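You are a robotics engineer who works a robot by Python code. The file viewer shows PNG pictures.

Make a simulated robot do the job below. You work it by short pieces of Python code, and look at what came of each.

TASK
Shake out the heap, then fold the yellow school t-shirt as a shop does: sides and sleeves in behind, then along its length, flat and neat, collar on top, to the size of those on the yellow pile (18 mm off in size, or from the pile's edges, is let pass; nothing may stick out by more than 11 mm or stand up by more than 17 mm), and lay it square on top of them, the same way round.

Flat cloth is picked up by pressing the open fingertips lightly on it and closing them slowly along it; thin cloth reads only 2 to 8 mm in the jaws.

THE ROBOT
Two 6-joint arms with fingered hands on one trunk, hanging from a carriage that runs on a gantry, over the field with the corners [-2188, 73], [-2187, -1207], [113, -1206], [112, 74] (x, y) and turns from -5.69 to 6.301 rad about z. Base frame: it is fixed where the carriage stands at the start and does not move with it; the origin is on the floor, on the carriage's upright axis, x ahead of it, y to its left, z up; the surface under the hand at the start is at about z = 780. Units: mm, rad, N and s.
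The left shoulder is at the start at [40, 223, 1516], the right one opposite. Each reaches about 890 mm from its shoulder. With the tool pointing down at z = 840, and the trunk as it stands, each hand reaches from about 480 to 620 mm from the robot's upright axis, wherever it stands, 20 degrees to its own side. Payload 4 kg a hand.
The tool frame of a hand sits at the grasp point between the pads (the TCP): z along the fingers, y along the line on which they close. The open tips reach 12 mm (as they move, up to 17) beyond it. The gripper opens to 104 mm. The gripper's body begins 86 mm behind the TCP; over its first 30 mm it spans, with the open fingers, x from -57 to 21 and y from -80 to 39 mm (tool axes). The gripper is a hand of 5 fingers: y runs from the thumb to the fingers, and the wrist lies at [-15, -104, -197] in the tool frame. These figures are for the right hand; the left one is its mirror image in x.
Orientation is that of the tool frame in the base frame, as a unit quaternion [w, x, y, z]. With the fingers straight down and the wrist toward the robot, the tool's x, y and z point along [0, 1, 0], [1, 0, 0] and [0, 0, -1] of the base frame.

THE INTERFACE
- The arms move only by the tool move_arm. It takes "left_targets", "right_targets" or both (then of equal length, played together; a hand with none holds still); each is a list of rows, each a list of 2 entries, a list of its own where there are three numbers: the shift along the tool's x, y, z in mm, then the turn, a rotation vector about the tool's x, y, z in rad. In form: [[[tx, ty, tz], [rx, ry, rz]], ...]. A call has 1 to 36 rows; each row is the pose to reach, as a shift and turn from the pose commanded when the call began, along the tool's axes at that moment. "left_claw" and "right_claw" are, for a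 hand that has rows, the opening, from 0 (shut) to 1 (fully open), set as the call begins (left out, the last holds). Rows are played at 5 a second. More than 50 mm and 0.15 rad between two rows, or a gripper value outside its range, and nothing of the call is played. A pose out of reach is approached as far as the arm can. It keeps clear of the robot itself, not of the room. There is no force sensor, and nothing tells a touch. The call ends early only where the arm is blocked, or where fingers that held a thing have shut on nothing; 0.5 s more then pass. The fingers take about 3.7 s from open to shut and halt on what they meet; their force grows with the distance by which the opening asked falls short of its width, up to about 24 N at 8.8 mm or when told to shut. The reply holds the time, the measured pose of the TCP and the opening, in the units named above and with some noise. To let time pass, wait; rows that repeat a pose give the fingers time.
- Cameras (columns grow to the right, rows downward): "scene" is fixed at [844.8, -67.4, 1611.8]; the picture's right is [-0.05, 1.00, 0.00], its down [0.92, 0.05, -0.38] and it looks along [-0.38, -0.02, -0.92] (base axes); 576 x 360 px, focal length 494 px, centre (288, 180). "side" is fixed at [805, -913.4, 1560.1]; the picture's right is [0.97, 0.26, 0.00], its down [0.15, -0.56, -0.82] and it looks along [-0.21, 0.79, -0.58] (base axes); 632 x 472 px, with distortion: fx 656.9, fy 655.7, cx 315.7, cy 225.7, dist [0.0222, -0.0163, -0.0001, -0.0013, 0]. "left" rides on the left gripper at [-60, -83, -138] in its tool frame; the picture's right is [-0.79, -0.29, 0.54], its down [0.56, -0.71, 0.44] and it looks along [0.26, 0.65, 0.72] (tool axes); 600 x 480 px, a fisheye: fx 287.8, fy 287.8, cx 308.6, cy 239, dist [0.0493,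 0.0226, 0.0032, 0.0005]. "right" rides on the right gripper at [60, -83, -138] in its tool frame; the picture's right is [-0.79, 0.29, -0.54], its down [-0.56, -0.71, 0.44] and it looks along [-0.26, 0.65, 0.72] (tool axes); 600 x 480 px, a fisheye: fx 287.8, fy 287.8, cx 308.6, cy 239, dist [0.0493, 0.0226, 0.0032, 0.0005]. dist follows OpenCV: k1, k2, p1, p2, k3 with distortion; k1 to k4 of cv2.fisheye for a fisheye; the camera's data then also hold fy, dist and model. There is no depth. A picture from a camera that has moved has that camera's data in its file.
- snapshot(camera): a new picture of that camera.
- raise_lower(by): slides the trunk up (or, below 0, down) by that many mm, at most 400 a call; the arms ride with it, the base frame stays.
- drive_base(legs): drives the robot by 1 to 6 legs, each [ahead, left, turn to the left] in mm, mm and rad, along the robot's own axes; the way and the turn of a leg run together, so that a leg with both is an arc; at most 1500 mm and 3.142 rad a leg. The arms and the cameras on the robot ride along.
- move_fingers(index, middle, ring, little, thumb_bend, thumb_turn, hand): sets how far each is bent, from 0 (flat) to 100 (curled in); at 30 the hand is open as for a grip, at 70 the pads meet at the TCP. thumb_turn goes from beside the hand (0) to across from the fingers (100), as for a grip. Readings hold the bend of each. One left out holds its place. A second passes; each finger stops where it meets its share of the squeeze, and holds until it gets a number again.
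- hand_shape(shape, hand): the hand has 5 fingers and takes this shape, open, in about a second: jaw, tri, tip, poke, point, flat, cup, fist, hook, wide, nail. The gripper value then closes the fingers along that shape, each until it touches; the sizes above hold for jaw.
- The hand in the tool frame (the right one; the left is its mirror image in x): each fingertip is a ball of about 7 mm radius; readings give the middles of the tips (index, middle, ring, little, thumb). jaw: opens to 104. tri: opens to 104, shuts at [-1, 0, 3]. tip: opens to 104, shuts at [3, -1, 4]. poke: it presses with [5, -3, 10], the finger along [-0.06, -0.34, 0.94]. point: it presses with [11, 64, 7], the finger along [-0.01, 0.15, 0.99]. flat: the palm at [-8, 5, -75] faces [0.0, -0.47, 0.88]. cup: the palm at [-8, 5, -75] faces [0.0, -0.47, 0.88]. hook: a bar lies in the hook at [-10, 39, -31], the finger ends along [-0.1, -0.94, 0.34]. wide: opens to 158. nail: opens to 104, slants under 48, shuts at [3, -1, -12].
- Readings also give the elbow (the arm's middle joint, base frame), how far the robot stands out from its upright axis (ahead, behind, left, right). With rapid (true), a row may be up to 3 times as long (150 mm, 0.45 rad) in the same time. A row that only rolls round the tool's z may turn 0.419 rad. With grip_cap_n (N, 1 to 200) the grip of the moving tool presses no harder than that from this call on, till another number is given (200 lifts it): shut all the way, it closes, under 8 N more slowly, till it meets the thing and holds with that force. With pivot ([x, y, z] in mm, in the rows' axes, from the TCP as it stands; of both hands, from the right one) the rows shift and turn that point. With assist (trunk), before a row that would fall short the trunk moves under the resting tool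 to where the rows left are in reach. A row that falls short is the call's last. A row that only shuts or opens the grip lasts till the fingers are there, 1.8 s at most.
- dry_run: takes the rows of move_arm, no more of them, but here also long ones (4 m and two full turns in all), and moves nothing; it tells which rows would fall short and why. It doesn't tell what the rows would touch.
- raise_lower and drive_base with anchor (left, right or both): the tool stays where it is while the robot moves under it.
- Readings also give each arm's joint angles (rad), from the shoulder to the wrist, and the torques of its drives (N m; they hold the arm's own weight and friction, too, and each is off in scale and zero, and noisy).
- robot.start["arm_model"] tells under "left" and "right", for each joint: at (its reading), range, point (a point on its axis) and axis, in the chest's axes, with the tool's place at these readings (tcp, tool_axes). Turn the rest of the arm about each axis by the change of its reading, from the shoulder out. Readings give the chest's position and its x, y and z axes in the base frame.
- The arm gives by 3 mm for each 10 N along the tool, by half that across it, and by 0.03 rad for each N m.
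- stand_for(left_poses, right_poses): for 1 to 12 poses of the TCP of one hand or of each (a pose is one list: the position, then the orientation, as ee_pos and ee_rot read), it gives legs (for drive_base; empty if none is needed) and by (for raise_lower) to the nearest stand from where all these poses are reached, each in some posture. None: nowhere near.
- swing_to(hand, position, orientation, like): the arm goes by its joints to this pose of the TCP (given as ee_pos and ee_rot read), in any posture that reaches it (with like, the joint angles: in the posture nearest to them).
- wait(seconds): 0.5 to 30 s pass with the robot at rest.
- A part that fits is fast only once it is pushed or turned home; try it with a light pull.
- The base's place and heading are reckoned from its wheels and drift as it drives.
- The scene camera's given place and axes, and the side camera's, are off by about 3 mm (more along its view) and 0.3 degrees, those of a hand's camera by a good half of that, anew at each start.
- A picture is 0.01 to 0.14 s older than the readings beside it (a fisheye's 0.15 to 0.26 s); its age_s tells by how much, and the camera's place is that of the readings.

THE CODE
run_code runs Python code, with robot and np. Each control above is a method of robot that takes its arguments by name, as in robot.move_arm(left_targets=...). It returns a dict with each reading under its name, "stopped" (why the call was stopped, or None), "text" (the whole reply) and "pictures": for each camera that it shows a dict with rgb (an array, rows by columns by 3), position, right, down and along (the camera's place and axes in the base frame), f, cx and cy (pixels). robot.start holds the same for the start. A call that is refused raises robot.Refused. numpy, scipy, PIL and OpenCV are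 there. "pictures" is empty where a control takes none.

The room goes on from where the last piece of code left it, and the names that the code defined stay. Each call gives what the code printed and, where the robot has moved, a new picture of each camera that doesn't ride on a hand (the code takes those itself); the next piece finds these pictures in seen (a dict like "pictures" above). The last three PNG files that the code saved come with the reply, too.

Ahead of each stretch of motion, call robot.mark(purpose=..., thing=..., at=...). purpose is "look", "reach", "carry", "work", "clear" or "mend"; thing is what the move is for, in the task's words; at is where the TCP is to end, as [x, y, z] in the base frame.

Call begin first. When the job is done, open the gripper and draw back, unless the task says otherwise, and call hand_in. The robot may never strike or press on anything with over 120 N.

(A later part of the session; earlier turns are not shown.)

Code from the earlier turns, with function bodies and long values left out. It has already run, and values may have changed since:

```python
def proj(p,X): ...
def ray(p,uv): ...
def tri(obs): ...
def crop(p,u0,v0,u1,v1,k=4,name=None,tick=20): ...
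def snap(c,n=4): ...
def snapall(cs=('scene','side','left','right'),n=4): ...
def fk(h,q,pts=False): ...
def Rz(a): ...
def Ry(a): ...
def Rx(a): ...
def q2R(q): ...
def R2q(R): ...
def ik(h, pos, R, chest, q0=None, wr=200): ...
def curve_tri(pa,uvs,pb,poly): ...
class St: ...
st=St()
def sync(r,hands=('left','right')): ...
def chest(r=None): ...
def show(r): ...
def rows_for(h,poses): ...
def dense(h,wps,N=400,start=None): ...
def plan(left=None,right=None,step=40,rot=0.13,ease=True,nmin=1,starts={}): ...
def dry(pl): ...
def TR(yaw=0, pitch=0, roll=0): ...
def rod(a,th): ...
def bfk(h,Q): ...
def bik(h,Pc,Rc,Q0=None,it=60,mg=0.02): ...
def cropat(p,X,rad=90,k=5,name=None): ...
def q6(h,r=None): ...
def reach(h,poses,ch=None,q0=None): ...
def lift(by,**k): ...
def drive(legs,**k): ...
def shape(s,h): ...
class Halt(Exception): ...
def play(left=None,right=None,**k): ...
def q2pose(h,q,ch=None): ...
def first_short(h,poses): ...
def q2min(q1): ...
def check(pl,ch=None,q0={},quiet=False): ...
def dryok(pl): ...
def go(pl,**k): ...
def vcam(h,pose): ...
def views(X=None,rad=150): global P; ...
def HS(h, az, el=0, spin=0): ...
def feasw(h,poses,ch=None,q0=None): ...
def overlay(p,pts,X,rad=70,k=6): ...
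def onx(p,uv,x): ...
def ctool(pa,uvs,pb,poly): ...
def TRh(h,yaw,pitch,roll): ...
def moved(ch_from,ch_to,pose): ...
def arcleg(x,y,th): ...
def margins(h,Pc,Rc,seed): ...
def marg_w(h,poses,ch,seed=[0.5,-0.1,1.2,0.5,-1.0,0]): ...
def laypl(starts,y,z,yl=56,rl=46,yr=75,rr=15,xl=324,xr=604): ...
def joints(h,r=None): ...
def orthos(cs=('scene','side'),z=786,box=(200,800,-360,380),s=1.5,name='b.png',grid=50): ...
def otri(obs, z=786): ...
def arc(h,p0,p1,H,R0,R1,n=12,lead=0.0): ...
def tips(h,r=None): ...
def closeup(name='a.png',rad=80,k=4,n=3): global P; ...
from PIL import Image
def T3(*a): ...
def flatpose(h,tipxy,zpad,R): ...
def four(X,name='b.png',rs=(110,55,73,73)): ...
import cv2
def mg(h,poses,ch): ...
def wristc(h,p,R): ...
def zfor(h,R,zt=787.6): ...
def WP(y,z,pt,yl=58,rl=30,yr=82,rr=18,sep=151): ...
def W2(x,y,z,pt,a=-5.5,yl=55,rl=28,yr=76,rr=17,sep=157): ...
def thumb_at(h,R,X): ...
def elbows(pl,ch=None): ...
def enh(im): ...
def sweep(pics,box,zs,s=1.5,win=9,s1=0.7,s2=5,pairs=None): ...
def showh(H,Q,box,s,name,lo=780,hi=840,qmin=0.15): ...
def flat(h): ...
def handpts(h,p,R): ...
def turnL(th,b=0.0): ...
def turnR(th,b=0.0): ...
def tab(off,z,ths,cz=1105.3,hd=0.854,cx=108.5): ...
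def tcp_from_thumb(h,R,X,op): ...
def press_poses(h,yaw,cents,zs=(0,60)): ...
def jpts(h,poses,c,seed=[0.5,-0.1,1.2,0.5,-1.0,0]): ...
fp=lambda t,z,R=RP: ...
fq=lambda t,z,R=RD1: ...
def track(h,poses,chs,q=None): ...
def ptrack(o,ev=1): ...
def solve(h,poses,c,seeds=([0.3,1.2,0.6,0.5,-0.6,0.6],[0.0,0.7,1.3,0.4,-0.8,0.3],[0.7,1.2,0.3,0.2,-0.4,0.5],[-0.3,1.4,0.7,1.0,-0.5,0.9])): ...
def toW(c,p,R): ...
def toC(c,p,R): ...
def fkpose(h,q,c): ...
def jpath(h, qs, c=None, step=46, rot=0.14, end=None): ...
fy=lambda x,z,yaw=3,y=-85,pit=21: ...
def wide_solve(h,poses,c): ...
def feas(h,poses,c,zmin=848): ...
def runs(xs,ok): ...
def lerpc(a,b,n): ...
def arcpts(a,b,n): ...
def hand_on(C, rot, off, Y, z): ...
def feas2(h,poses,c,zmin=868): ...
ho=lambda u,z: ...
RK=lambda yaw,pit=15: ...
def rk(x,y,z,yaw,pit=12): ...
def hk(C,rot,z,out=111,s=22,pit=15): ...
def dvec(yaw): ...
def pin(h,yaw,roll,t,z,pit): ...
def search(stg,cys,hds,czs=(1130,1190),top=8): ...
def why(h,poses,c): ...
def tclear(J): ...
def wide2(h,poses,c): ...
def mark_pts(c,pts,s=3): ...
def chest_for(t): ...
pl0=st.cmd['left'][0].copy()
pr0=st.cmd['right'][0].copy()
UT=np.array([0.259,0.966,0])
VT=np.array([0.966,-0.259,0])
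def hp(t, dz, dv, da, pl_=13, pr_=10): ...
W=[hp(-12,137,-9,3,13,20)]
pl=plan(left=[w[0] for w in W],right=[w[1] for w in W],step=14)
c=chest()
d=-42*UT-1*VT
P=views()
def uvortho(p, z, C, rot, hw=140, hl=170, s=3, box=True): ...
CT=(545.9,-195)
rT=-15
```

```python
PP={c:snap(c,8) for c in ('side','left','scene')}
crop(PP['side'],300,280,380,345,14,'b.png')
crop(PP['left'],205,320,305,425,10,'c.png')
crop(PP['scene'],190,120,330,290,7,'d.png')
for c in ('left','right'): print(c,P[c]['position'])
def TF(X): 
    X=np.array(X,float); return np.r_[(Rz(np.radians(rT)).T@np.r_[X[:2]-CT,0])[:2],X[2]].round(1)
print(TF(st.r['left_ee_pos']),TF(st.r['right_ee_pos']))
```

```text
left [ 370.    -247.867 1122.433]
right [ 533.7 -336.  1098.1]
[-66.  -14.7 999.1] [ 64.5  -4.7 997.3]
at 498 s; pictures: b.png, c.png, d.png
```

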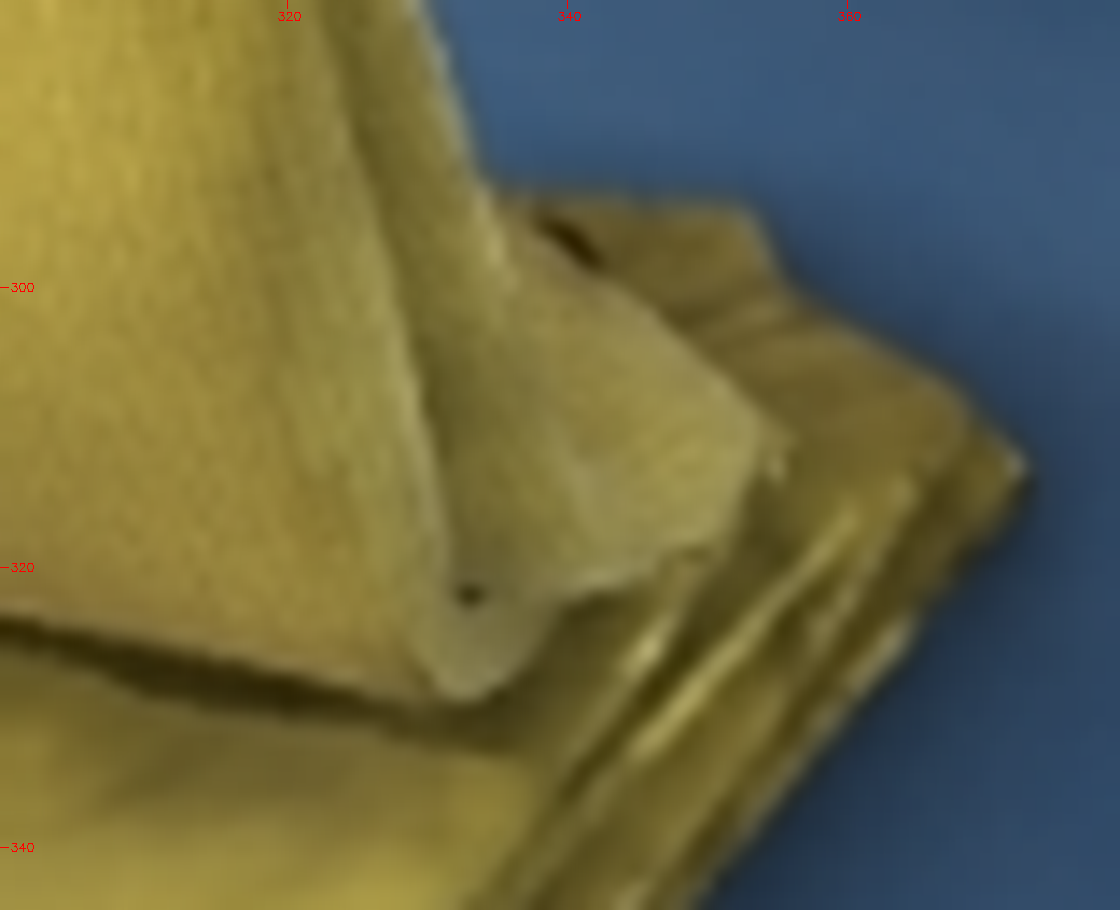

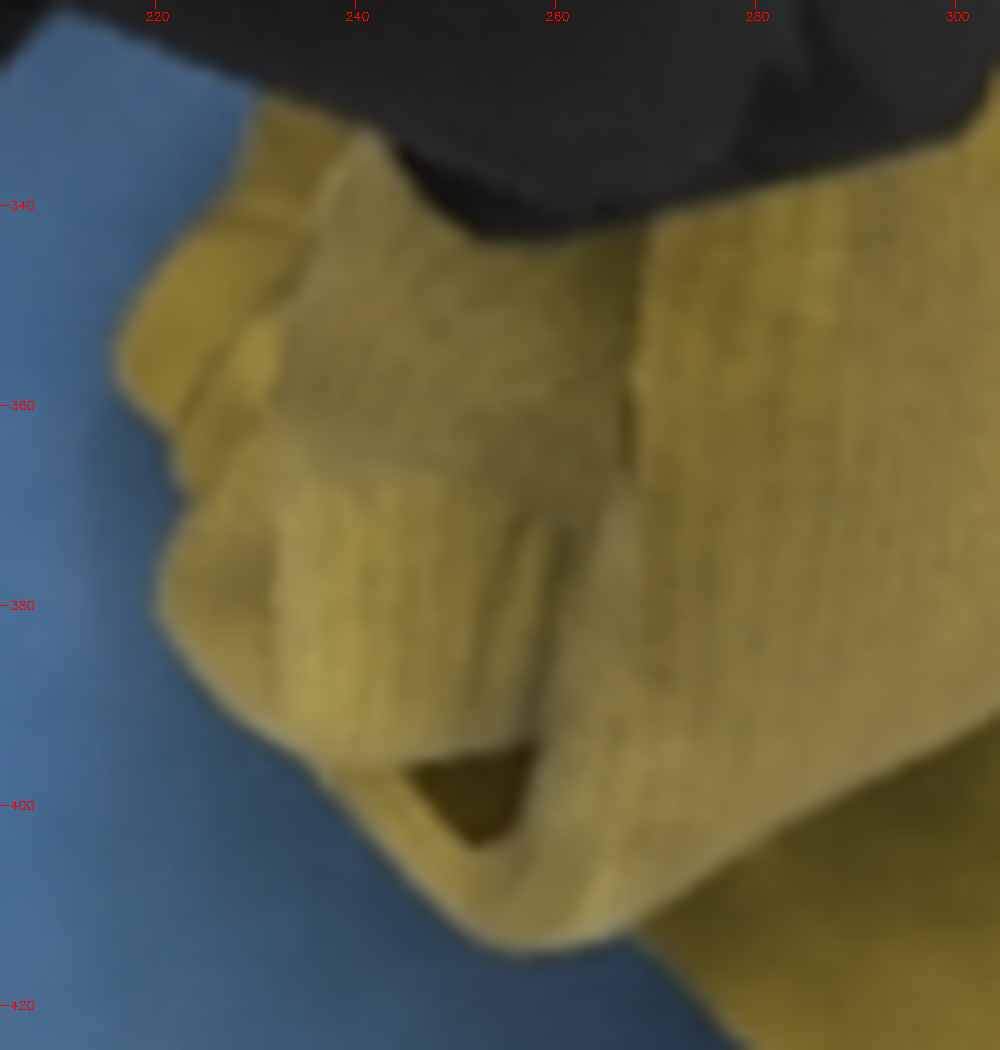

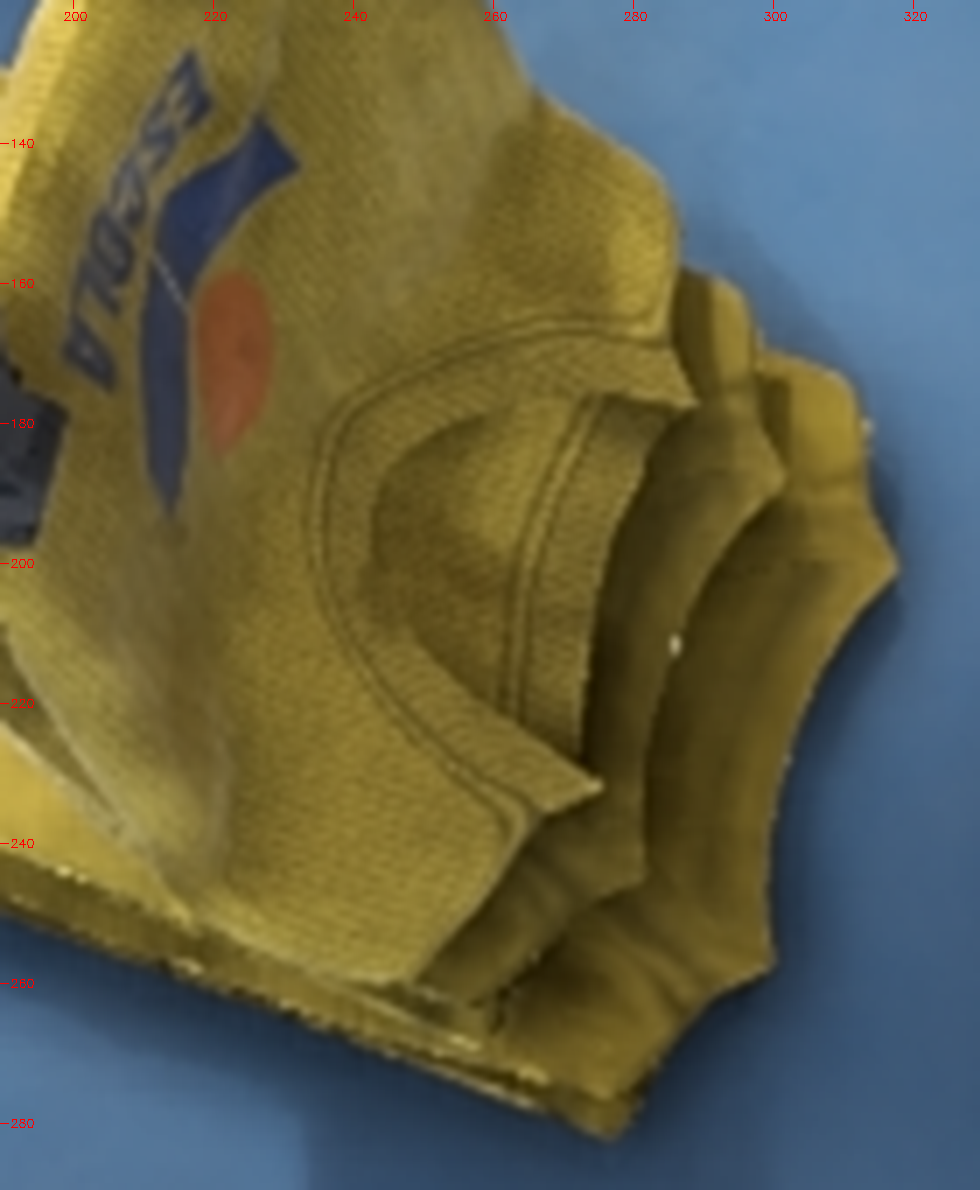

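```python
def FT_(v,u,z): return np.r_[np.array(CT)+(Rz(np.radians(rT))@np.array([v,u,0.]))[:2],z]
def HP(u,z,dv=0,da=0,pl_=13,pr_=20,yl=46,yr=84):
    # u: mean place of the two TCPs along the pile
    e=65*np.tan(np.radians(da))
    return ((FT_(-66+dv,u-5-e,z+1),TRh('left',yl+da,pl_,39)),(FT_(64.5+dv,u+5+e,z-1),TRh('right',yr+da,pr_,0)))
path=[(150,1060,13,20),(125,1035,13,20),(75,1005,13,20),(30,995,13,20),(-20,955,16,22),(-60,905,20,26),(-85,860,25,30),(-100,835,28,33)]
Ws=[HP(u,z,3,0,a,b) for u,z,a,b in path]
res=[]
for hd in range(15,60,5):
    for y in range(-800,-500,30):
        for x in (112,60):
            for z in (1203,1260,1320):
                c=(x,y,z,np.radians(hd))
                ml,Q,J=feas2('left',[w[0] for w in Ws],c)
                if ml.min()<0: continue
                mr,Q2,J2=feas2('right',[w[1] for w in Ws],c)
                res.append((min(ml.min(),mr.min()),x,y,z,hd,ml.min(),mr.min(),J[:,2,0].min(),J[:,2,1].max(),J[:,2,2].min()))
res.sort(reverse=True)
for r_ in res[:14]: print(np.round(r_,2))
print(len(res))
```

```text
[  -1.    112.   -590.   1320.     20.      0.01   -1.    -10.87 -137.54  979.27]
[  -1.    112.   -620.   1320.     25.      0.09   -1.     -3.36 -191.8   975.81]
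[  -1.    112.   -620.   1260.     20.      0.14   -1.    -15.51 -126.1   921.8 ]
[  -1.    112.   -620.   1203.     20.      0.06   -1.     -5.87 -107.34  860.93]
[  -1.    112.   -650.   1320.     35.      0.03   -1.     22.21 -257.96  978.75]
[  -1.    112.   -650.   1320.     30.      0.17   -1.      6.88 -234.83  975.6 ]
[  -1.    112.   -650.   1320.     25.      0.08   -1.     -6.81 -205.58  977.68]
[  -1.    112.   -650.   1260.     30.      0.07   -1.     13.06 -217.57  915.61]
[  -1.    112.   -650.   1260.     25.      0.23   -1.     -5.75 -186.22  916.5 ]
[  -1.    112.   -650.   1260.     20.      0.07   -1.    -22.59 -146.51  926.69]
[  -1.    112.   -650.   1203.     25.      0.21   -1.      4.52 -170.03  858.29]
[  -1.    112.   -650.   1203.     20.      0.11   -1.    -18.57 -130.13  868.23]
[  -1.    112.   -680.   1320.     40.      0.04   -1.     35.45 -284.82  979.76]
[  -1.    112.   -680.   1320.     35.      0.24   -1.     19.51 -268.79  975.83]
140
at 498 s; pictures: none, as the robot has not moved
```

```python
for c in [(112,-680,1260,np.radians(35)),(112,-700,1260,np.radians(42)),(112,-650,1260,np.radians(28)),(112,-730,1240,np.radians(48))]:
    print(np.round(c,2))
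    print(' L',why('left',[w[0] for w in Ws],c)); print(' R',why('right',[w[1] for w in Ws],c))
res=[]
for hd in range(25,70,5):
    for y in range(-860,-600,25):
        for x in (112,60):
            for z in (1203,1260):
                c=(x,y,z,np.radians(hd))
                ml,Q,J=feas2('left',[w[0] for w in Ws],c)
                mr,Q2,J2=feas2('right',[w[1] for w in Ws],c)
                m=np.minimum(ml,mr); res.append(((m>0.03).sum(),x,y,z,hd,m.round(2)))
res.sort(key=lambda r:-r[0])
for r_ in res[:24]: print(r_)
```

```text
[ 112.   -680.   1260.      0.61]
 L e 0 b0.64 q2 0.31 q3 1.55 q5 -1.22 | e 0 b0.58 q2 0.29 q3 1.64 q5 -1.20 | e 0 b0.47 q2 0.23 q3 1.80 q5 -1.20 | e 0 b0.36 q2 0.15 q3 1.94 q5 -1.24 | e 0 b0.22 q2 0.03 q3 2.03 q5 -1.14 | e 0 b0.11 q2 -0.08 q3 2.04 q5 -0.95 | e 0 b0.06 q2 -0.13 q3 1.98 q5 -0.74 | e 0 b0.04 q2 -0.15 q3 1.94 q5 -0.63
 R e134 b0.02 q2 -0.38 q3 0.33 q5 -0.75 | e111 b0.02 q2 -0.38 q3 0.36 q5 -0.76 | e81 b0.02 q2 -0.38 q3 0.59 q5 -0.88 | e91 b0.01 q2 -0.38 q3 1.02 q5 -1.10 | e79 b-0.07 q2 -0.38 q3 1.29 q5 -1.17 | e44 b-0.13 q2 -0.38 q3 1.42 q5 -1.12 | e 2 b-0.16 q2 -0.38 q3 1.45 q5 -1.03 | e 0 b-0.13 q2 -0.34 q3 1.45 q5 -0.97
[ 112.   -700.   1260.      0.73]
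 L e 0 b0.52 q2 0.15 q3 1.31 q5 -1.21 | e 0 b0.47 q2 0.12 q3 1.42 q5 -1.21 | e 0 b0.35 q2 0.07 q3 1.61 q5 -1.22 | e 0 b0.25 q2 -0.00 q3 1.76 q5 -1.26 | e 0 b0.10 q2 -0.10 q3 1.88 q5 -1.18 | e 0 b0.01 q2 -0.18 q3 1.91 q5 -1.01 | e 0 b-0.01 q2 -0.20 q3 1.87 q5 -0.82 | e 0 b-0.02 q2 -0.21 q3 1.84 q5 -0.72
 R e58 b0.02 q2 -0.38 q3 0.34 q5 -0.75 | e33 b0.02 q2 -0.38 q3 0.46 q5 -0.79 | e 1 b0.02 q2 -0.38 q3 0.69 q5 -0.91 | e11 b0.00 q2 -0.38 q3 1.07 q5 -1.10 | e 4 b-0.07 q2 -0.38 q3 1.33 q5 -1.15 | e 0 b-0.10 q2 -0.35 q3 1.48 q5 -1.09 | e 0 b-0.08 q2 -0.29 q3 1.51 q5 -0.98 | e 0 b-0.05 q2 -0.25 q3 1.51 q5 -0.91
[ 112.   -650.   1260.      0.49]
 L e 0 b0.77 q2 0.51 q3 1.78 q5 -1.18 | e 0 b0.71 q2 0.48 q3 1.85 q5 -1.15 | e 0 b0.60 q2 0.40 q3 1.99 q5 -1.14 | e 0 b0.49 q2 0.30 q3 2.11 q5 -1.18 | e 0 b0.32 q2 0.13 q3 2.17 q5 -1.08 | e 0 b0.16 q2 -0.03 q3 2.16 q5 -0.88 | e 0 b0.09 q2 -0.10 q3 2.08 q5 -0.65 | e 0 b0.06 q2 -0.13 q3 2.03 q5 -0.53
 R e205 b0.02 q2 -0.38 q3 0.36 q5 -0.80 | e180 b0.02 q2 -0.38 q3 0.36 q5 -0.79 | e164 b0.02 q2 -0.38 q3 0.72 q5 -0.98 | e169 b-0.01 q2 -0.38 q3 1.08 q5 -1.17 | e150 b-0.08 q2 -0.38 q3 1.31 q5 -1.24 | e105 b-0.13 q2 -0.38 q3 1.42 q5 -1.19 | e54 b-0.16 q2 -0.38 q3 1.43 q5 -1.10 | e19 b-0.18 q2 -0.38 q3 1.43 q5 -1.05
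[ 112.   -730.   1240.      0.84]
 L e 0 b0.44 q2 0.04 q3 0.98 q5 -1.15 | e 0 b0.42 q2 0.02 q3 1.14 q5 -1.18 | e 0 b0.32 q2 -0.03 q3 1.39 q5 -1.22 | e 0 b0.21 q2 -0.09 q3 1.58 q5 -1.28 | e 0 b0.07 q2 -0.17 q3 1.74 q5 -1.22 | e 0 b-0.04 q2 -0.23 q3 1.80 q5 -1.08 | e 0 b-0.06 q2 -0.25 q3 1.79 q5 -0.91 | e 0 b-0.06 q2 -0.25 q3 1.77 q5 -0.82
 R e56 b0.10 q2 -0.30 q3 0.10 q5 -0.65 | e33 b0.11 q2 -0.29 q3 0.05 q5 -0.61 | e 0 b0.10 q2 -0.30 q3 0.71 q5 -0.92 | e 0 b0.08 q2 -0.31 q3 1.08 q5 -1.11 | e 0 b0.02 q2 -0.31 q3 1.36 q5 -1.16 | e 0 b-0.02 q2 -0.27 q3 1.51 q5 -1.08 | e 0 b-0.01 q2 -0.23 q3 1.55 q5 -0.97 | e 0 b0.01 q2 -0.19 q3 1.56 q5 -0.89
(np.int64(5), 112, -785, 1260, 50, array([-1.  , -1.  , -1.  ,  0.11,  0.11,  0.06,  0.05,  0.07]))
(np.int64(5), 112, -835, 1203, 55, array([-1.  , -1.  , -1.  ,  0.03,  0.16,  0.17,  0.2 ,  0.17]))
(np.int64(5), 112, -810, 1260, 55, array([-1.  , -1.  , -1.  ,  0.18,  0.18,  0.2 ,  0.12,  0.09]))
(np.int64(5), 112, -835, 1260, 60, array([-1.  , -1.  , -1.  ,  0.25,  0.21,  0.18,  0.13,  0.09]))
(np.int64(4), 60, -785, 1203, 40, array([-1.  , -1.  , -1.  , -1.  ,  0.05,  0.06,  0.06,  0.05]))
(np.int64(4), 60, -760, 1203, 40, array([-1.  , -1.  , -1.  , -1.  ,  0.05,  0.07,  0.03,  0.04]))
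(np.int64(4), 60, -760, 1260, 40, array([-1.  , -1.  , -1.  , -1.  ,  0.07,  0.09,  0.12,  0.15]))
(np.int64(4), 60, -735, 1260, 40, array([-1.  , -1.  , -1.  , -1.  ,  0.07,  0.1 ,  0.1 ,  0.08]))
(np.int64(4), 60, -810, 1203, 45, array([-1.  , -1.  , -1.  , -1.  ,  0.11,  0.12,  0.15,  0.17]))
(np.int64(4), 60, -785, 1203, 45, array([-1.  , -1.  , -1.  , -1.  ,  0.12,  0.13,  0.17,  0.08]))
(np.int64(4), 60, -785, 1260, 45, array([-1.  , -1.  , -1.  , -1.  ,  0.13,  0.15,  0.19,  0.17]))
(np.int64(4), 112, -860, 1203, 50, array([-1.  , -1.  , -1.  , -1.  ,  0.08,  0.08,  0.09,  0.05]))
(np.int64(4), 112, -835, 1260, 50, array([-1.  , -1.  , -1.  , -1.  ,  0.1 ,  0.11,  0.11,  0.11]))
(np.int64(4), 60, -835, 1203, 50, array([-1.  , -1.  , -1.  , -1.  ,  0.16,  0.19,  0.21,  0.24]))
(np.int64(4), 112, -810, 1260, 50, array([-1.  , -1.  , -1.  , -1.  ,  0.1 ,  0.11,  0.07,  0.08]))
(np.int64(4), 60, -810, 1203, 50, array([-1.  , -1.  , -1.  , -1.  ,  0.19,  0.2 ,  0.13,  0.05]))
(np.int64(4), 60, -810, 1260, 50, array([-1.  , -1.  , -1.  , -1.  ,  0.2 ,  0.22,  0.21,  0.16]))
(np.int64(4), 112, -860, 1203, 55, array([-1.  , -1.  , -1.  , -1.  ,  0.16,  0.16,  0.18,  0.2 ]))
(np.int64(4), 112, -860, 1260, 55, array([-1.  , -1.  , -1.  , -1.  ,  0.17,  0.18,  0.2 ,  0.23]))
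(np.int64(4), 60, -860, 1203, 55, array([-1.  , -1.  , -1.  , -1.  ,  0.11,  0.23,  0.21,  0.21]))
(np.int64(4), 112, -835, 1260, 55, array([-1.  , -1.  , -1.  , -1.  ,  0.17,  0.19,  0.22,  0.24]))
(np.int64(4), 60, -835, 1203, 55, array([-1.  , -1.  , -1.  , -1.  ,  0.22,  0.18,  0.13,  0.06]))
(np.int64(4), 60, -835, 1260, 55, array([-1.  , -1.  , -1.  , -1.  ,  0.24,  0.2 ,  0.2 ,  0.19]))
(np.int64(4), 112, -810, 1203, 55, array([-1.  , -1.  , -1.  ,  0.18,  0.17,  0.19,  0.04, -0.02]))
at 498 s; pictures: none, as the robot has not moved
```

```python
path=[(58,1058,13,34),(30,1003,13,30),(-20,958,16,28),(-60,908,20,28),(-85,862,25,30),(-103,835,28,33)]
Ws=[HP(u,z,3,0,a,b) for u,z,a,b in path]
res=[]
for hd in np.arange(46,62,2):
    for y in range(-840,-740,12):
        for x in (85,70):
            for z in (1203,1230,1260):
                c=(x,y,z,np.radians(hd))
                mr,Q2,J2=feas2('right',[w[1] for w in Ws],c)
                if mr.min()<0: continue
                ml,Q,J=feas2('left',[w[0] for w in Ws],c)
                res.append((round(min(ml.min(),mr.min()),2),x,y,z,hd,ml.round(2),mr.round(2)))
res.sort(key=lambda r:-r[0])
for r_ in res[:12]: print(r_)
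```

```text
(np.float64(0.1), 85, -768, 1260, np.int64(46), array([0.42, 0.39, 0.32, 0.25, 0.12, 0.1 ]), array([0.11, 0.11, 0.12, 0.12, 0.11, 0.14]))
(np.float64(0.08), 85, -780, 1230, np.int64(46), array([0.43, 0.41, 0.34, 0.29, 0.18, 0.12]), array([0.11, 0.1 , 0.1 , 0.11, 0.08, 0.09]))
(np.float64(0.07), 85, -780, 1260, np.int64(48), array([0.39, 0.36, 0.3 , 0.25, 0.12, 0.07]), array([0.14, 0.14, 0.14, 0.16, 0.19, 0.21]))
(np.float64(0.07), 85, -804, 1260, np.int64(52), array([0.34, 0.32, 0.27, 0.23, 0.12, 0.07]), array([0.15, 0.19, 0.2 , 0.22, 0.24, 0.27]))
(np.float64(0.06), 85, -792, 1230, np.int64(48), array([0.41, 0.38, 0.32, 0.27, 0.18, 0.09]), array([0.06, 0.13, 0.13, 0.14, 0.16, 0.16]))
(np.float64(0.06), 85, -792, 1260, np.int64(50), array([0.37, 0.34, 0.29, 0.24, 0.12, 0.06]), array([0.17, 0.17, 0.17, 0.19, 0.22, 0.25]))
(np.float64(0.05), 85, -780, 1203, np.int64(46), array([0.43, 0.41, 0.34, 0.28, 0.16, 0.08]), array([0.1 , 0.1 , 0.09, 0.1 , 0.05, 0.05]))
(np.float64(0.05), 85, -792, 1203, np.int64(48), array([0.41, 0.38, 0.32, 0.27, 0.15, 0.05]), array([0.13, 0.12, 0.12, 0.13, 0.13, 0.13]))
(np.float64(0.04), 85, -768, 1230, np.int64(46), array([0.42, 0.39, 0.32, 0.24, 0.08, 0.04]), array([0.11, 0.11, 0.11, 0.1 , 0.07, 0.09]))
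(np.float64(0.03), 70, -768, 1260, np.int64(46), array([0.39, 0.36, 0.3 , 0.21, 0.07, 0.03]), array([0.12, 0.14, 0.15, 0.17, 0.2 , 0.23]))
(np.float64(0.03), 85, -816, 1260, np.int64(54), array([0.32, 0.3 , 0.25, 0.22, 0.14, 0.08]), array([0.03, 0.22, 0.23, 0.24, 0.27, 0.29]))
(np.float64(0.02), 85, -756, 1260, np.int64(46), array([0.4 , 0.37, 0.3 , 0.15, 0.04, 0.02]), array([0.12, 0.12, 0.12, 0.11, 0.11, 0.14]))
at 498 s; pictures: none, as the robot has not moved
```

```python
S=(85,-774,1263,np.radians(47)); Sfar=(S[0]+100*UT[0],S[1]+100*UT[1],1263,S[3])
wf=HP(158,1060,4,0,13,34)
print(feas2('left',[wf[0]],Sfar)[0],feas2('right',[wf[1]],Sfar)[0],Sfar)
robot.mark(purpose='mend',thing='folded yellow t-shirt: land its tail again at the collar end of the pile',at=[float(x) for x in wf[1][0]])
r=lift(62)
P=views(); P68=P
cropat(P['side'],(560,-190,930),rad=110,k=6,name='d.png')
cropat(P['left'],(500,-170,900),rad=120,k=4,name='c.png')
```

```text
[0.402] [0.13] (np.float64(110.9), np.float64(-677.4), 1263, np.float64(0.8203047484373349))
t 499.0 stopped None chest [  55.1   -792.8   1265.       0.899]
  left [ 477.8 -193.1 1059.8] err [0. 0. 0.] rot err 0.000 w 0.0 q [ 0.85 -0.18  0.    1.29  0.45 -1.22  0.2 ] elb [125.0, -447.0, 1064.0]
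  right [ 606.4 -217.1 1057.7] err [0. 0. 0.] rot err 0.000 w 0.8 q [ 1.08 -0.19  0.    0.9   0.32 -1.08 -0.46] elb [400.0, -615.0, 1134.0]
at 499 s; pictures: scene, side, a.png, d.png, c.png
```

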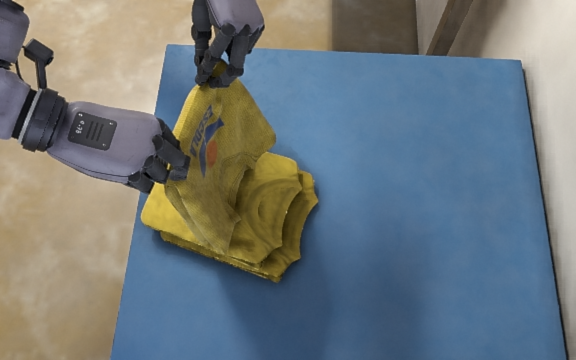

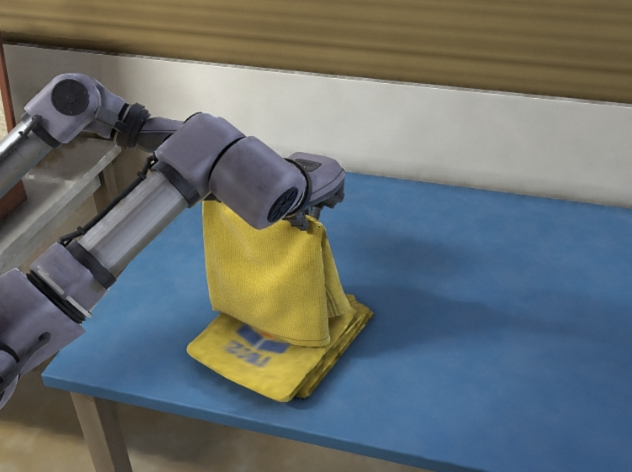

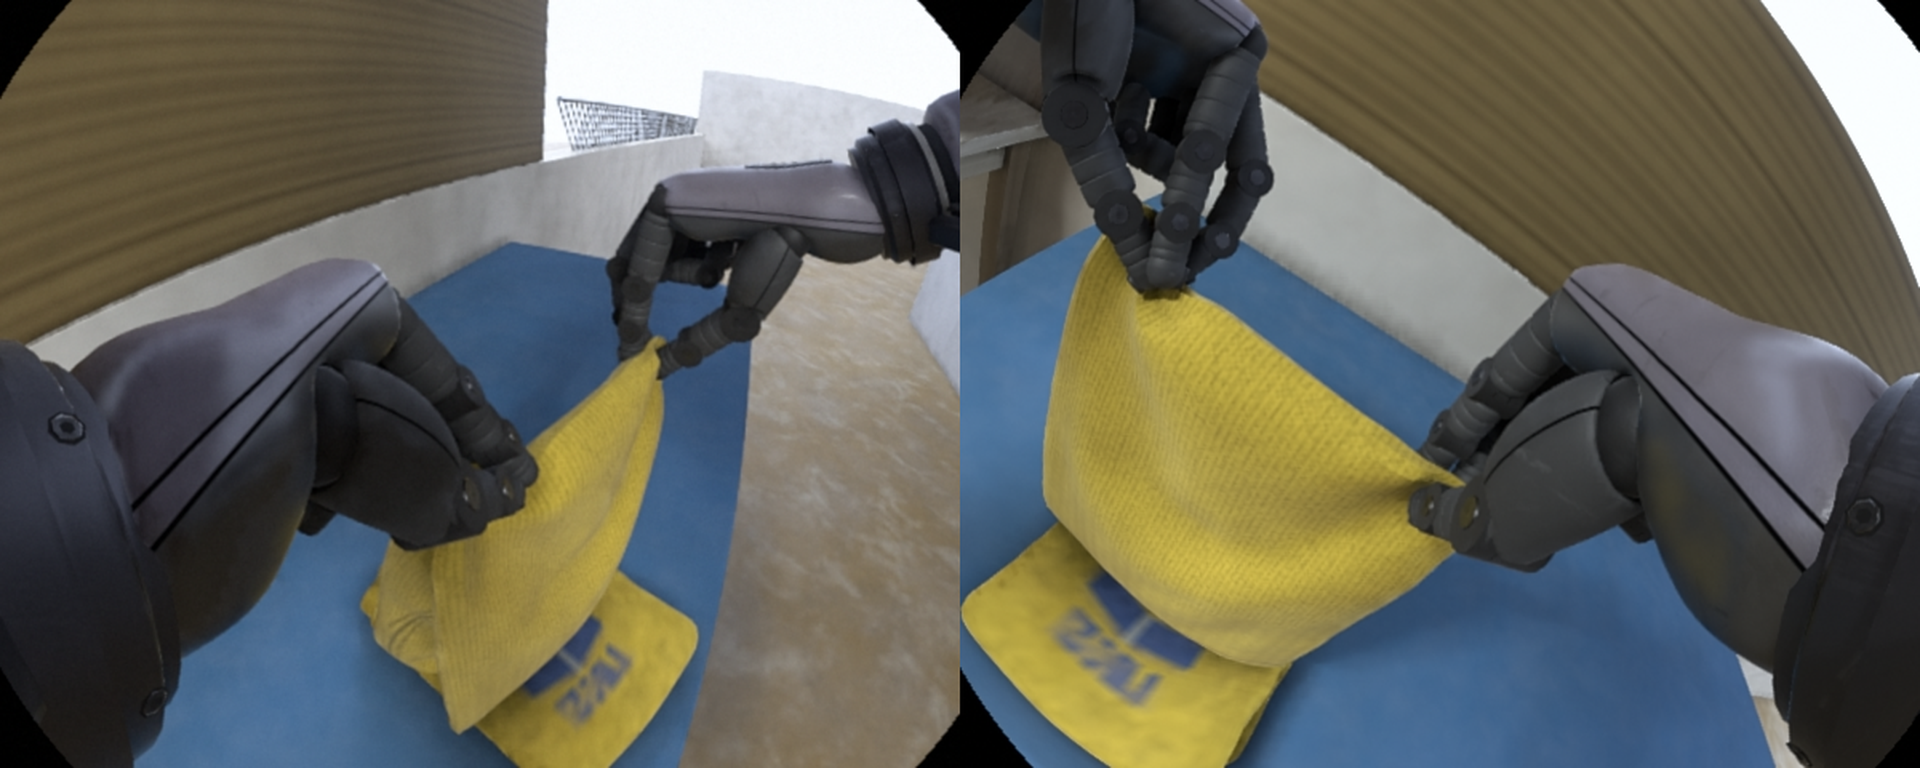

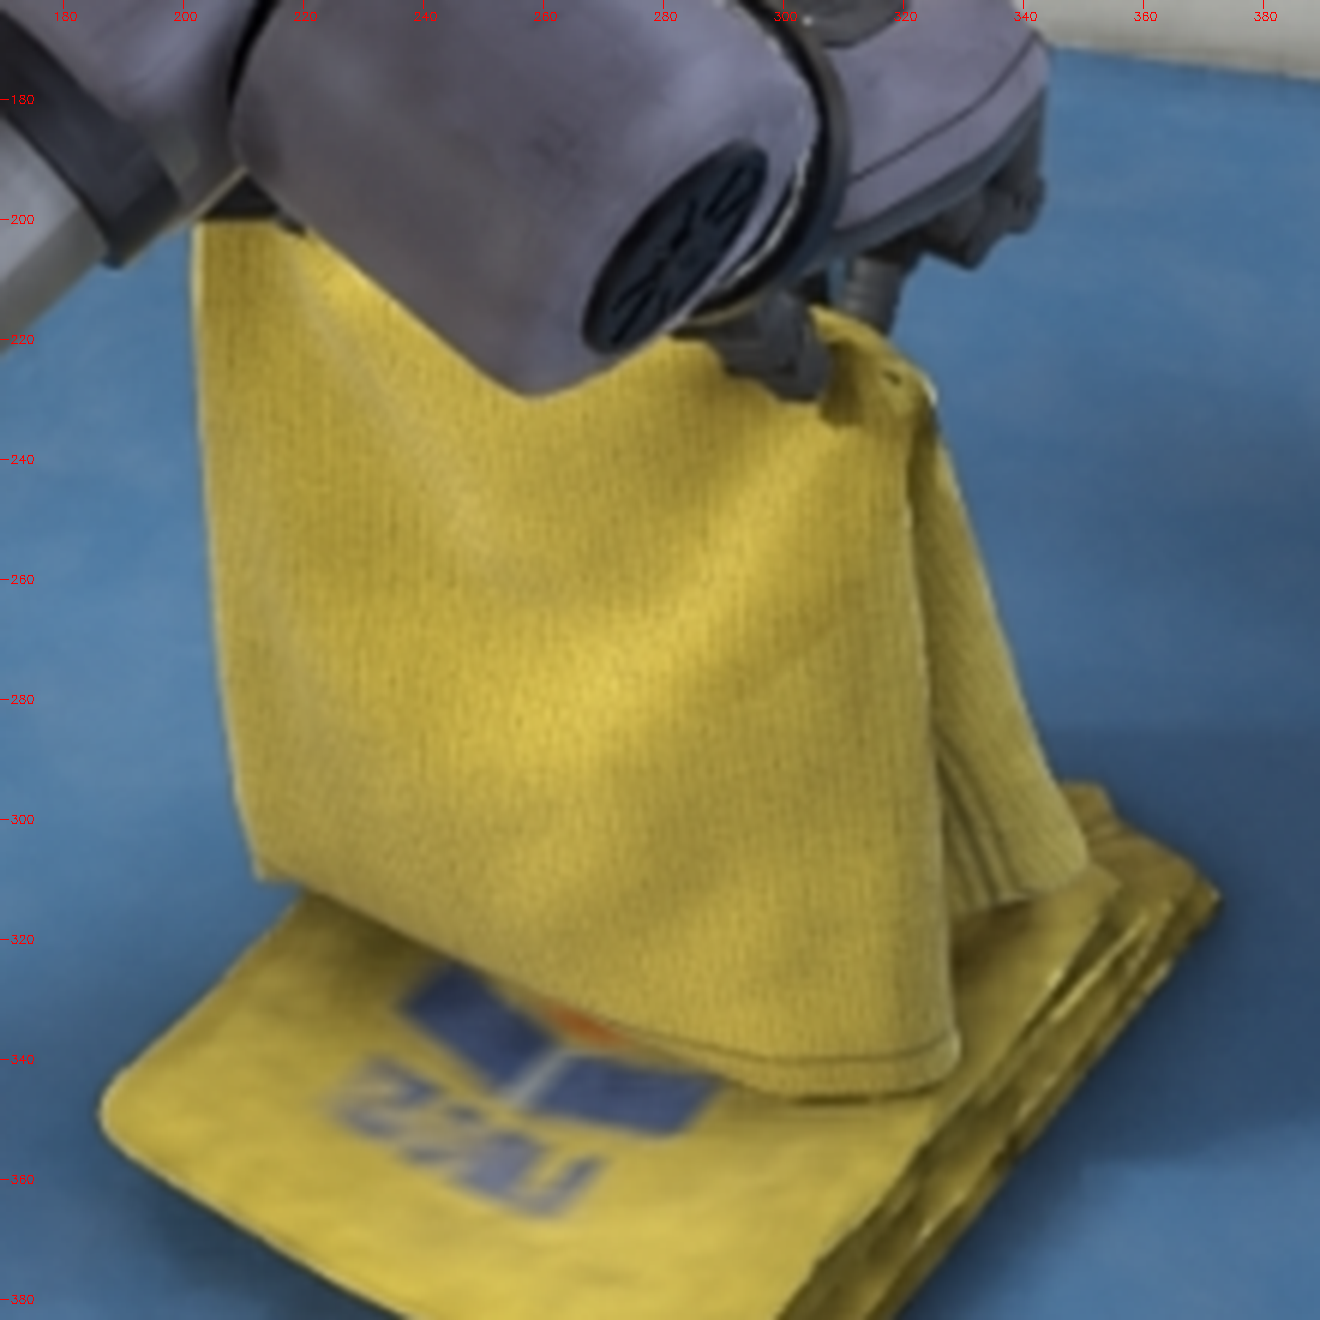

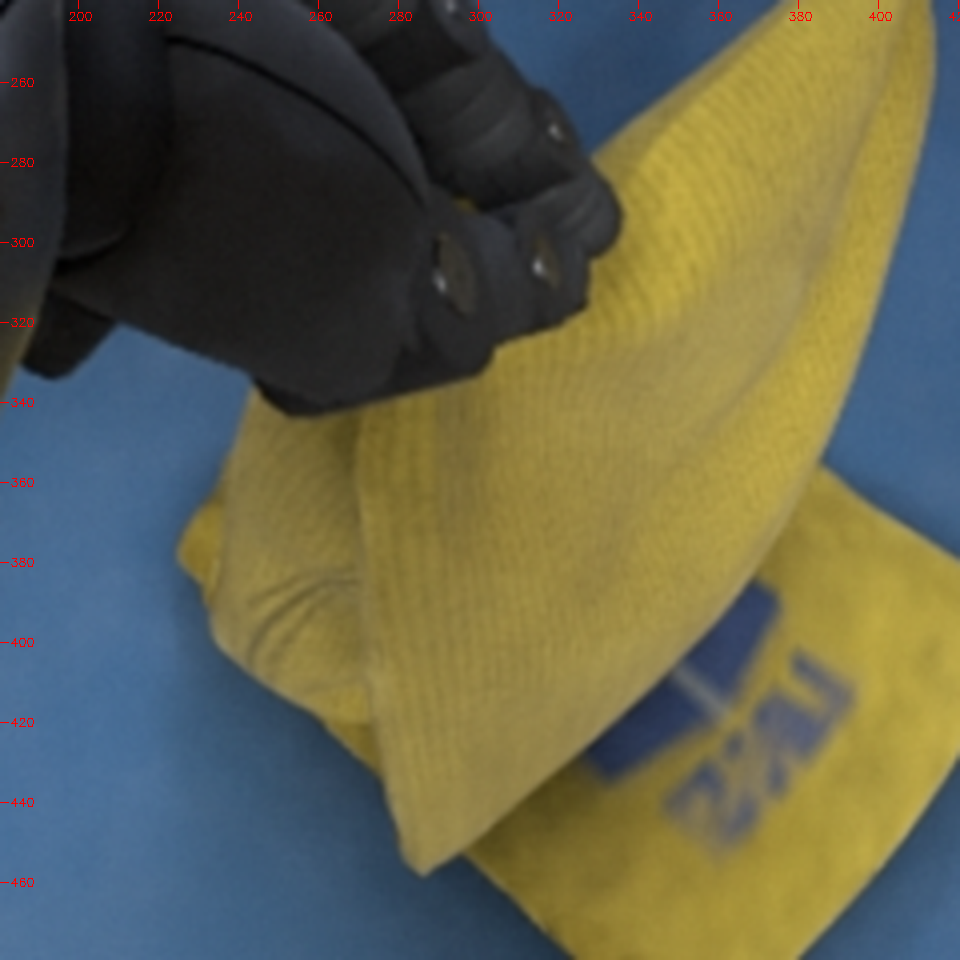

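```python
def TT(*a):
    o=T3(*a); X=o[0] if isinstance(o,tuple) else o
    return TF(X),(np.round(o[1],1) if isinstance(o,tuple) else None)
print('near hem',TT(('left',286,458),('side',212,310)))
crop(P['scene'],160,70,320,280,6,'b.png'); crop(P['right'],20,260,260,440,5,'c.png')
```

```text
near hem (array([-107.5,  -18.1,  825.5]), array([0.1, 0.1]))
at 499 s; pictures: b.png, c.png
```

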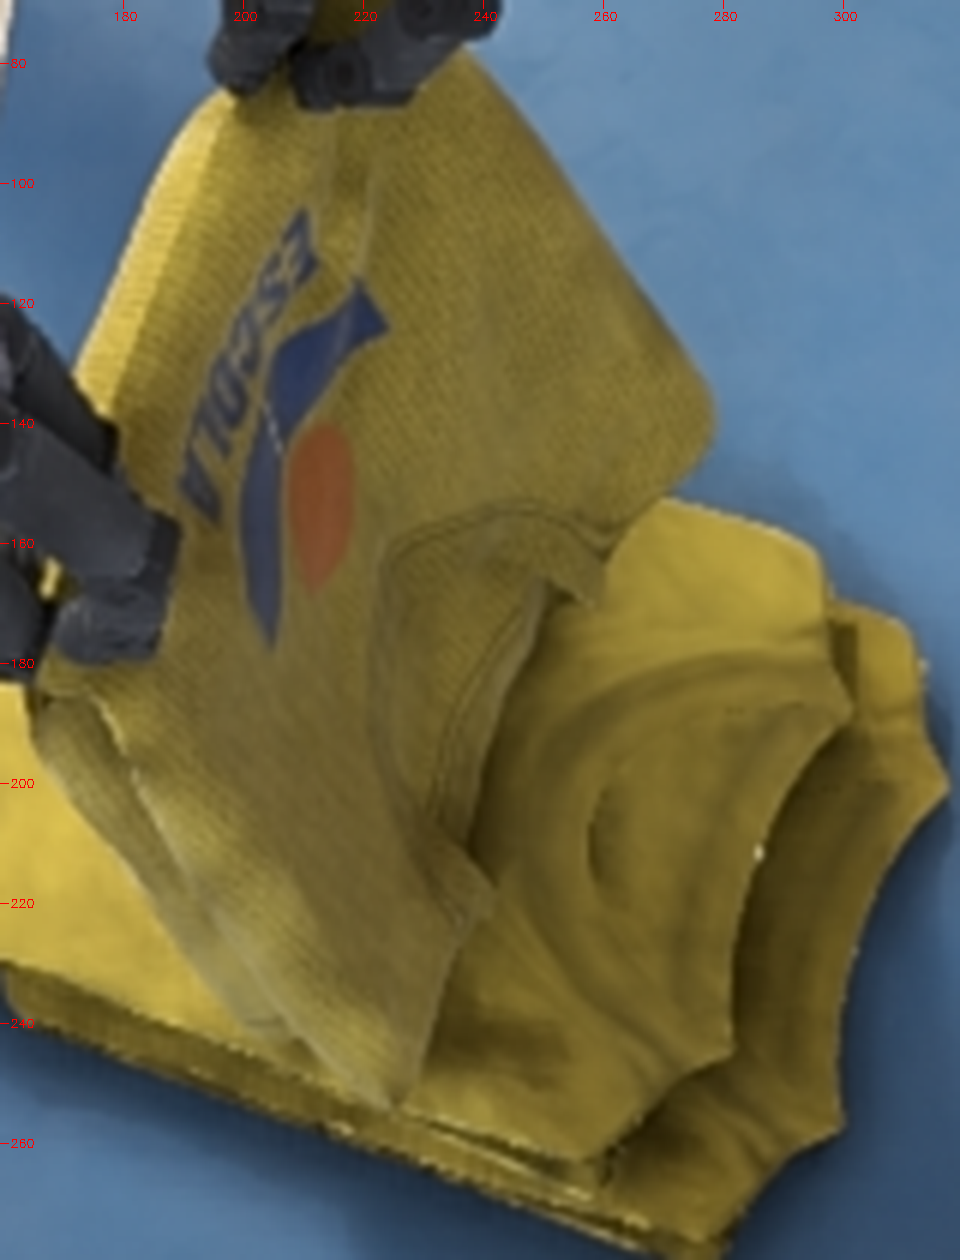

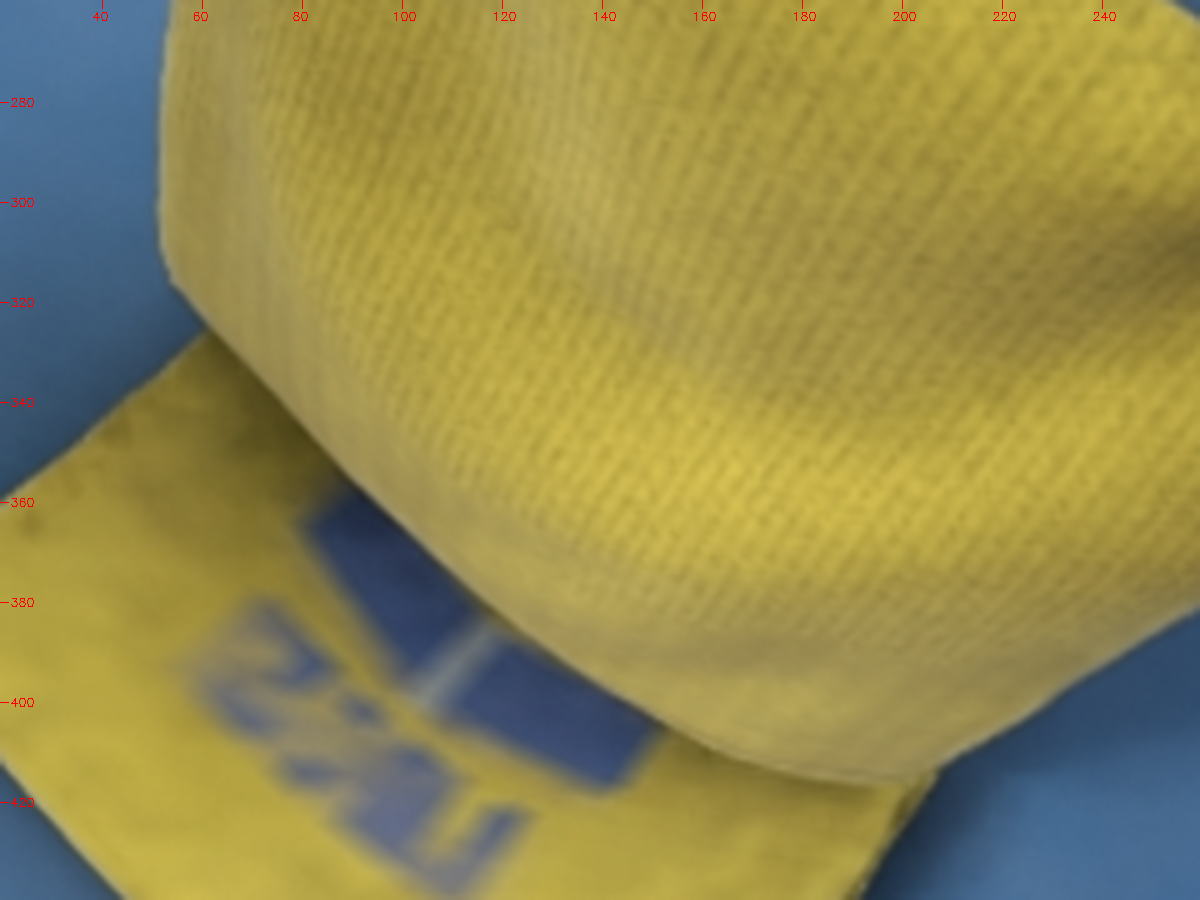

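```python
c=chest(); Sfar=(110.9,-677.4,c[2],np.radians(47))
wf=HP(166,1082,4,0,13,37)
print(feas2('left',[wf[0]],Sfar)[0],feas2('right',[wf[1]],Sfar)[0],[feas2(h,[w],Sfar)[0] for h,w in zip(('left','right'),HP(166,1041,4,0,13,37))])
def rebase(w,cfrom,cto):
    A=Rz(cto[3])@Rz(cfrom[3]).T
    return (np.array(cto[:3])+A@(w[0]-np.array(cfrom[:3])),A@w[1])
wl=rebase(wf[0],Sfar,c); wr=rebase(wf[1],Sfar,c); print(TF(wl[0]),TF(wr[0]))
up=lambda h:(st.cmd[h][0]+[0,0,19],st.cmd[h][1])
pl=plan(left=[up('left'),wl],right=[up('right'),wr],step=13,rot=0.06)
r=go(pl)
r=drive([arcleg(Sfar[0],Sfar[1],Sfar[3])])
print(TF(r['left_ee_pos']),TF(r['right_ee_pos']))
P=views(); P69=P
cropat(P['side'],(590,-40,930),rad=110,k=6,name='d.png')
cropat(P['scene'],(590,-40,900),rad=110,k=5,name='c.png')
```

```text
[0.41] [0.133] [array([0.411]), array([0.082])]
[-144.7   51.1 1083. ] [ -15.4   71.3 1081. ]
left n 12 maxerr 0.0  body 0.20@0 lim 0.22 |q5| 1.22 dq 0.02 elb y<-389 z>1066 wr y<-125 z>1182 end [ 0.94  0.01  1.2   0.59 -1.22  0.21]
right n 12 maxerr 0.0  body 0.13@11 lim 0.13 |q5| 0.64 dq 0.08 elb y<-592 z>1130 wr y<-325 z>1176 end [ 1.21 -0.27  0.56  0.61 -0.64 -0.71]
t 503.1 stopped None chest [  55.2   -792.5   1265.       0.899]
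  left [ 419.7 -107.2 1084.6] err [0.4 1.  1.6] rot err 0.004 w 0.0 q [ 0.94  0.01  0.    1.2   0.6  -1.22  0.22] elb [88.0, -388.0, 1088.0]
  right [ 549.4 -121.4 1082.4] err [-0.1  0.7  1.4] rot err 0.003 w 0.8 q [ 1.22 -0.27  0.    0.56  0.6  -0.64 -0.71] elb [384.0, -591.0, 1179.0]
t 504.6 stopped None chest [ 111.3   -676.6   1265.       0.818]
  left [ 529.4  -23.3 1084.3] err [0. 0. 0.] rot err 0.000 w 0.0 q [ 0.94  0.01  0.    1.2   0.59 -1.22  0.22] elb [176.0, -277.0, 1087.0]
  right [ 658.3  -47.6 1082.7] err [0. 0. 0.] rot err 0.000 w 0.8 q [ 1.22 -0.27  0.    0.56  0.61 -0.64 -0.71] elb [455.0, -503.0, 1179.0]
[ -60.4  161.6 1084.3] [  70.4  171.5 1082.7]
at 505 s; pictures: scene, side, a.png, d.png, c.png
```

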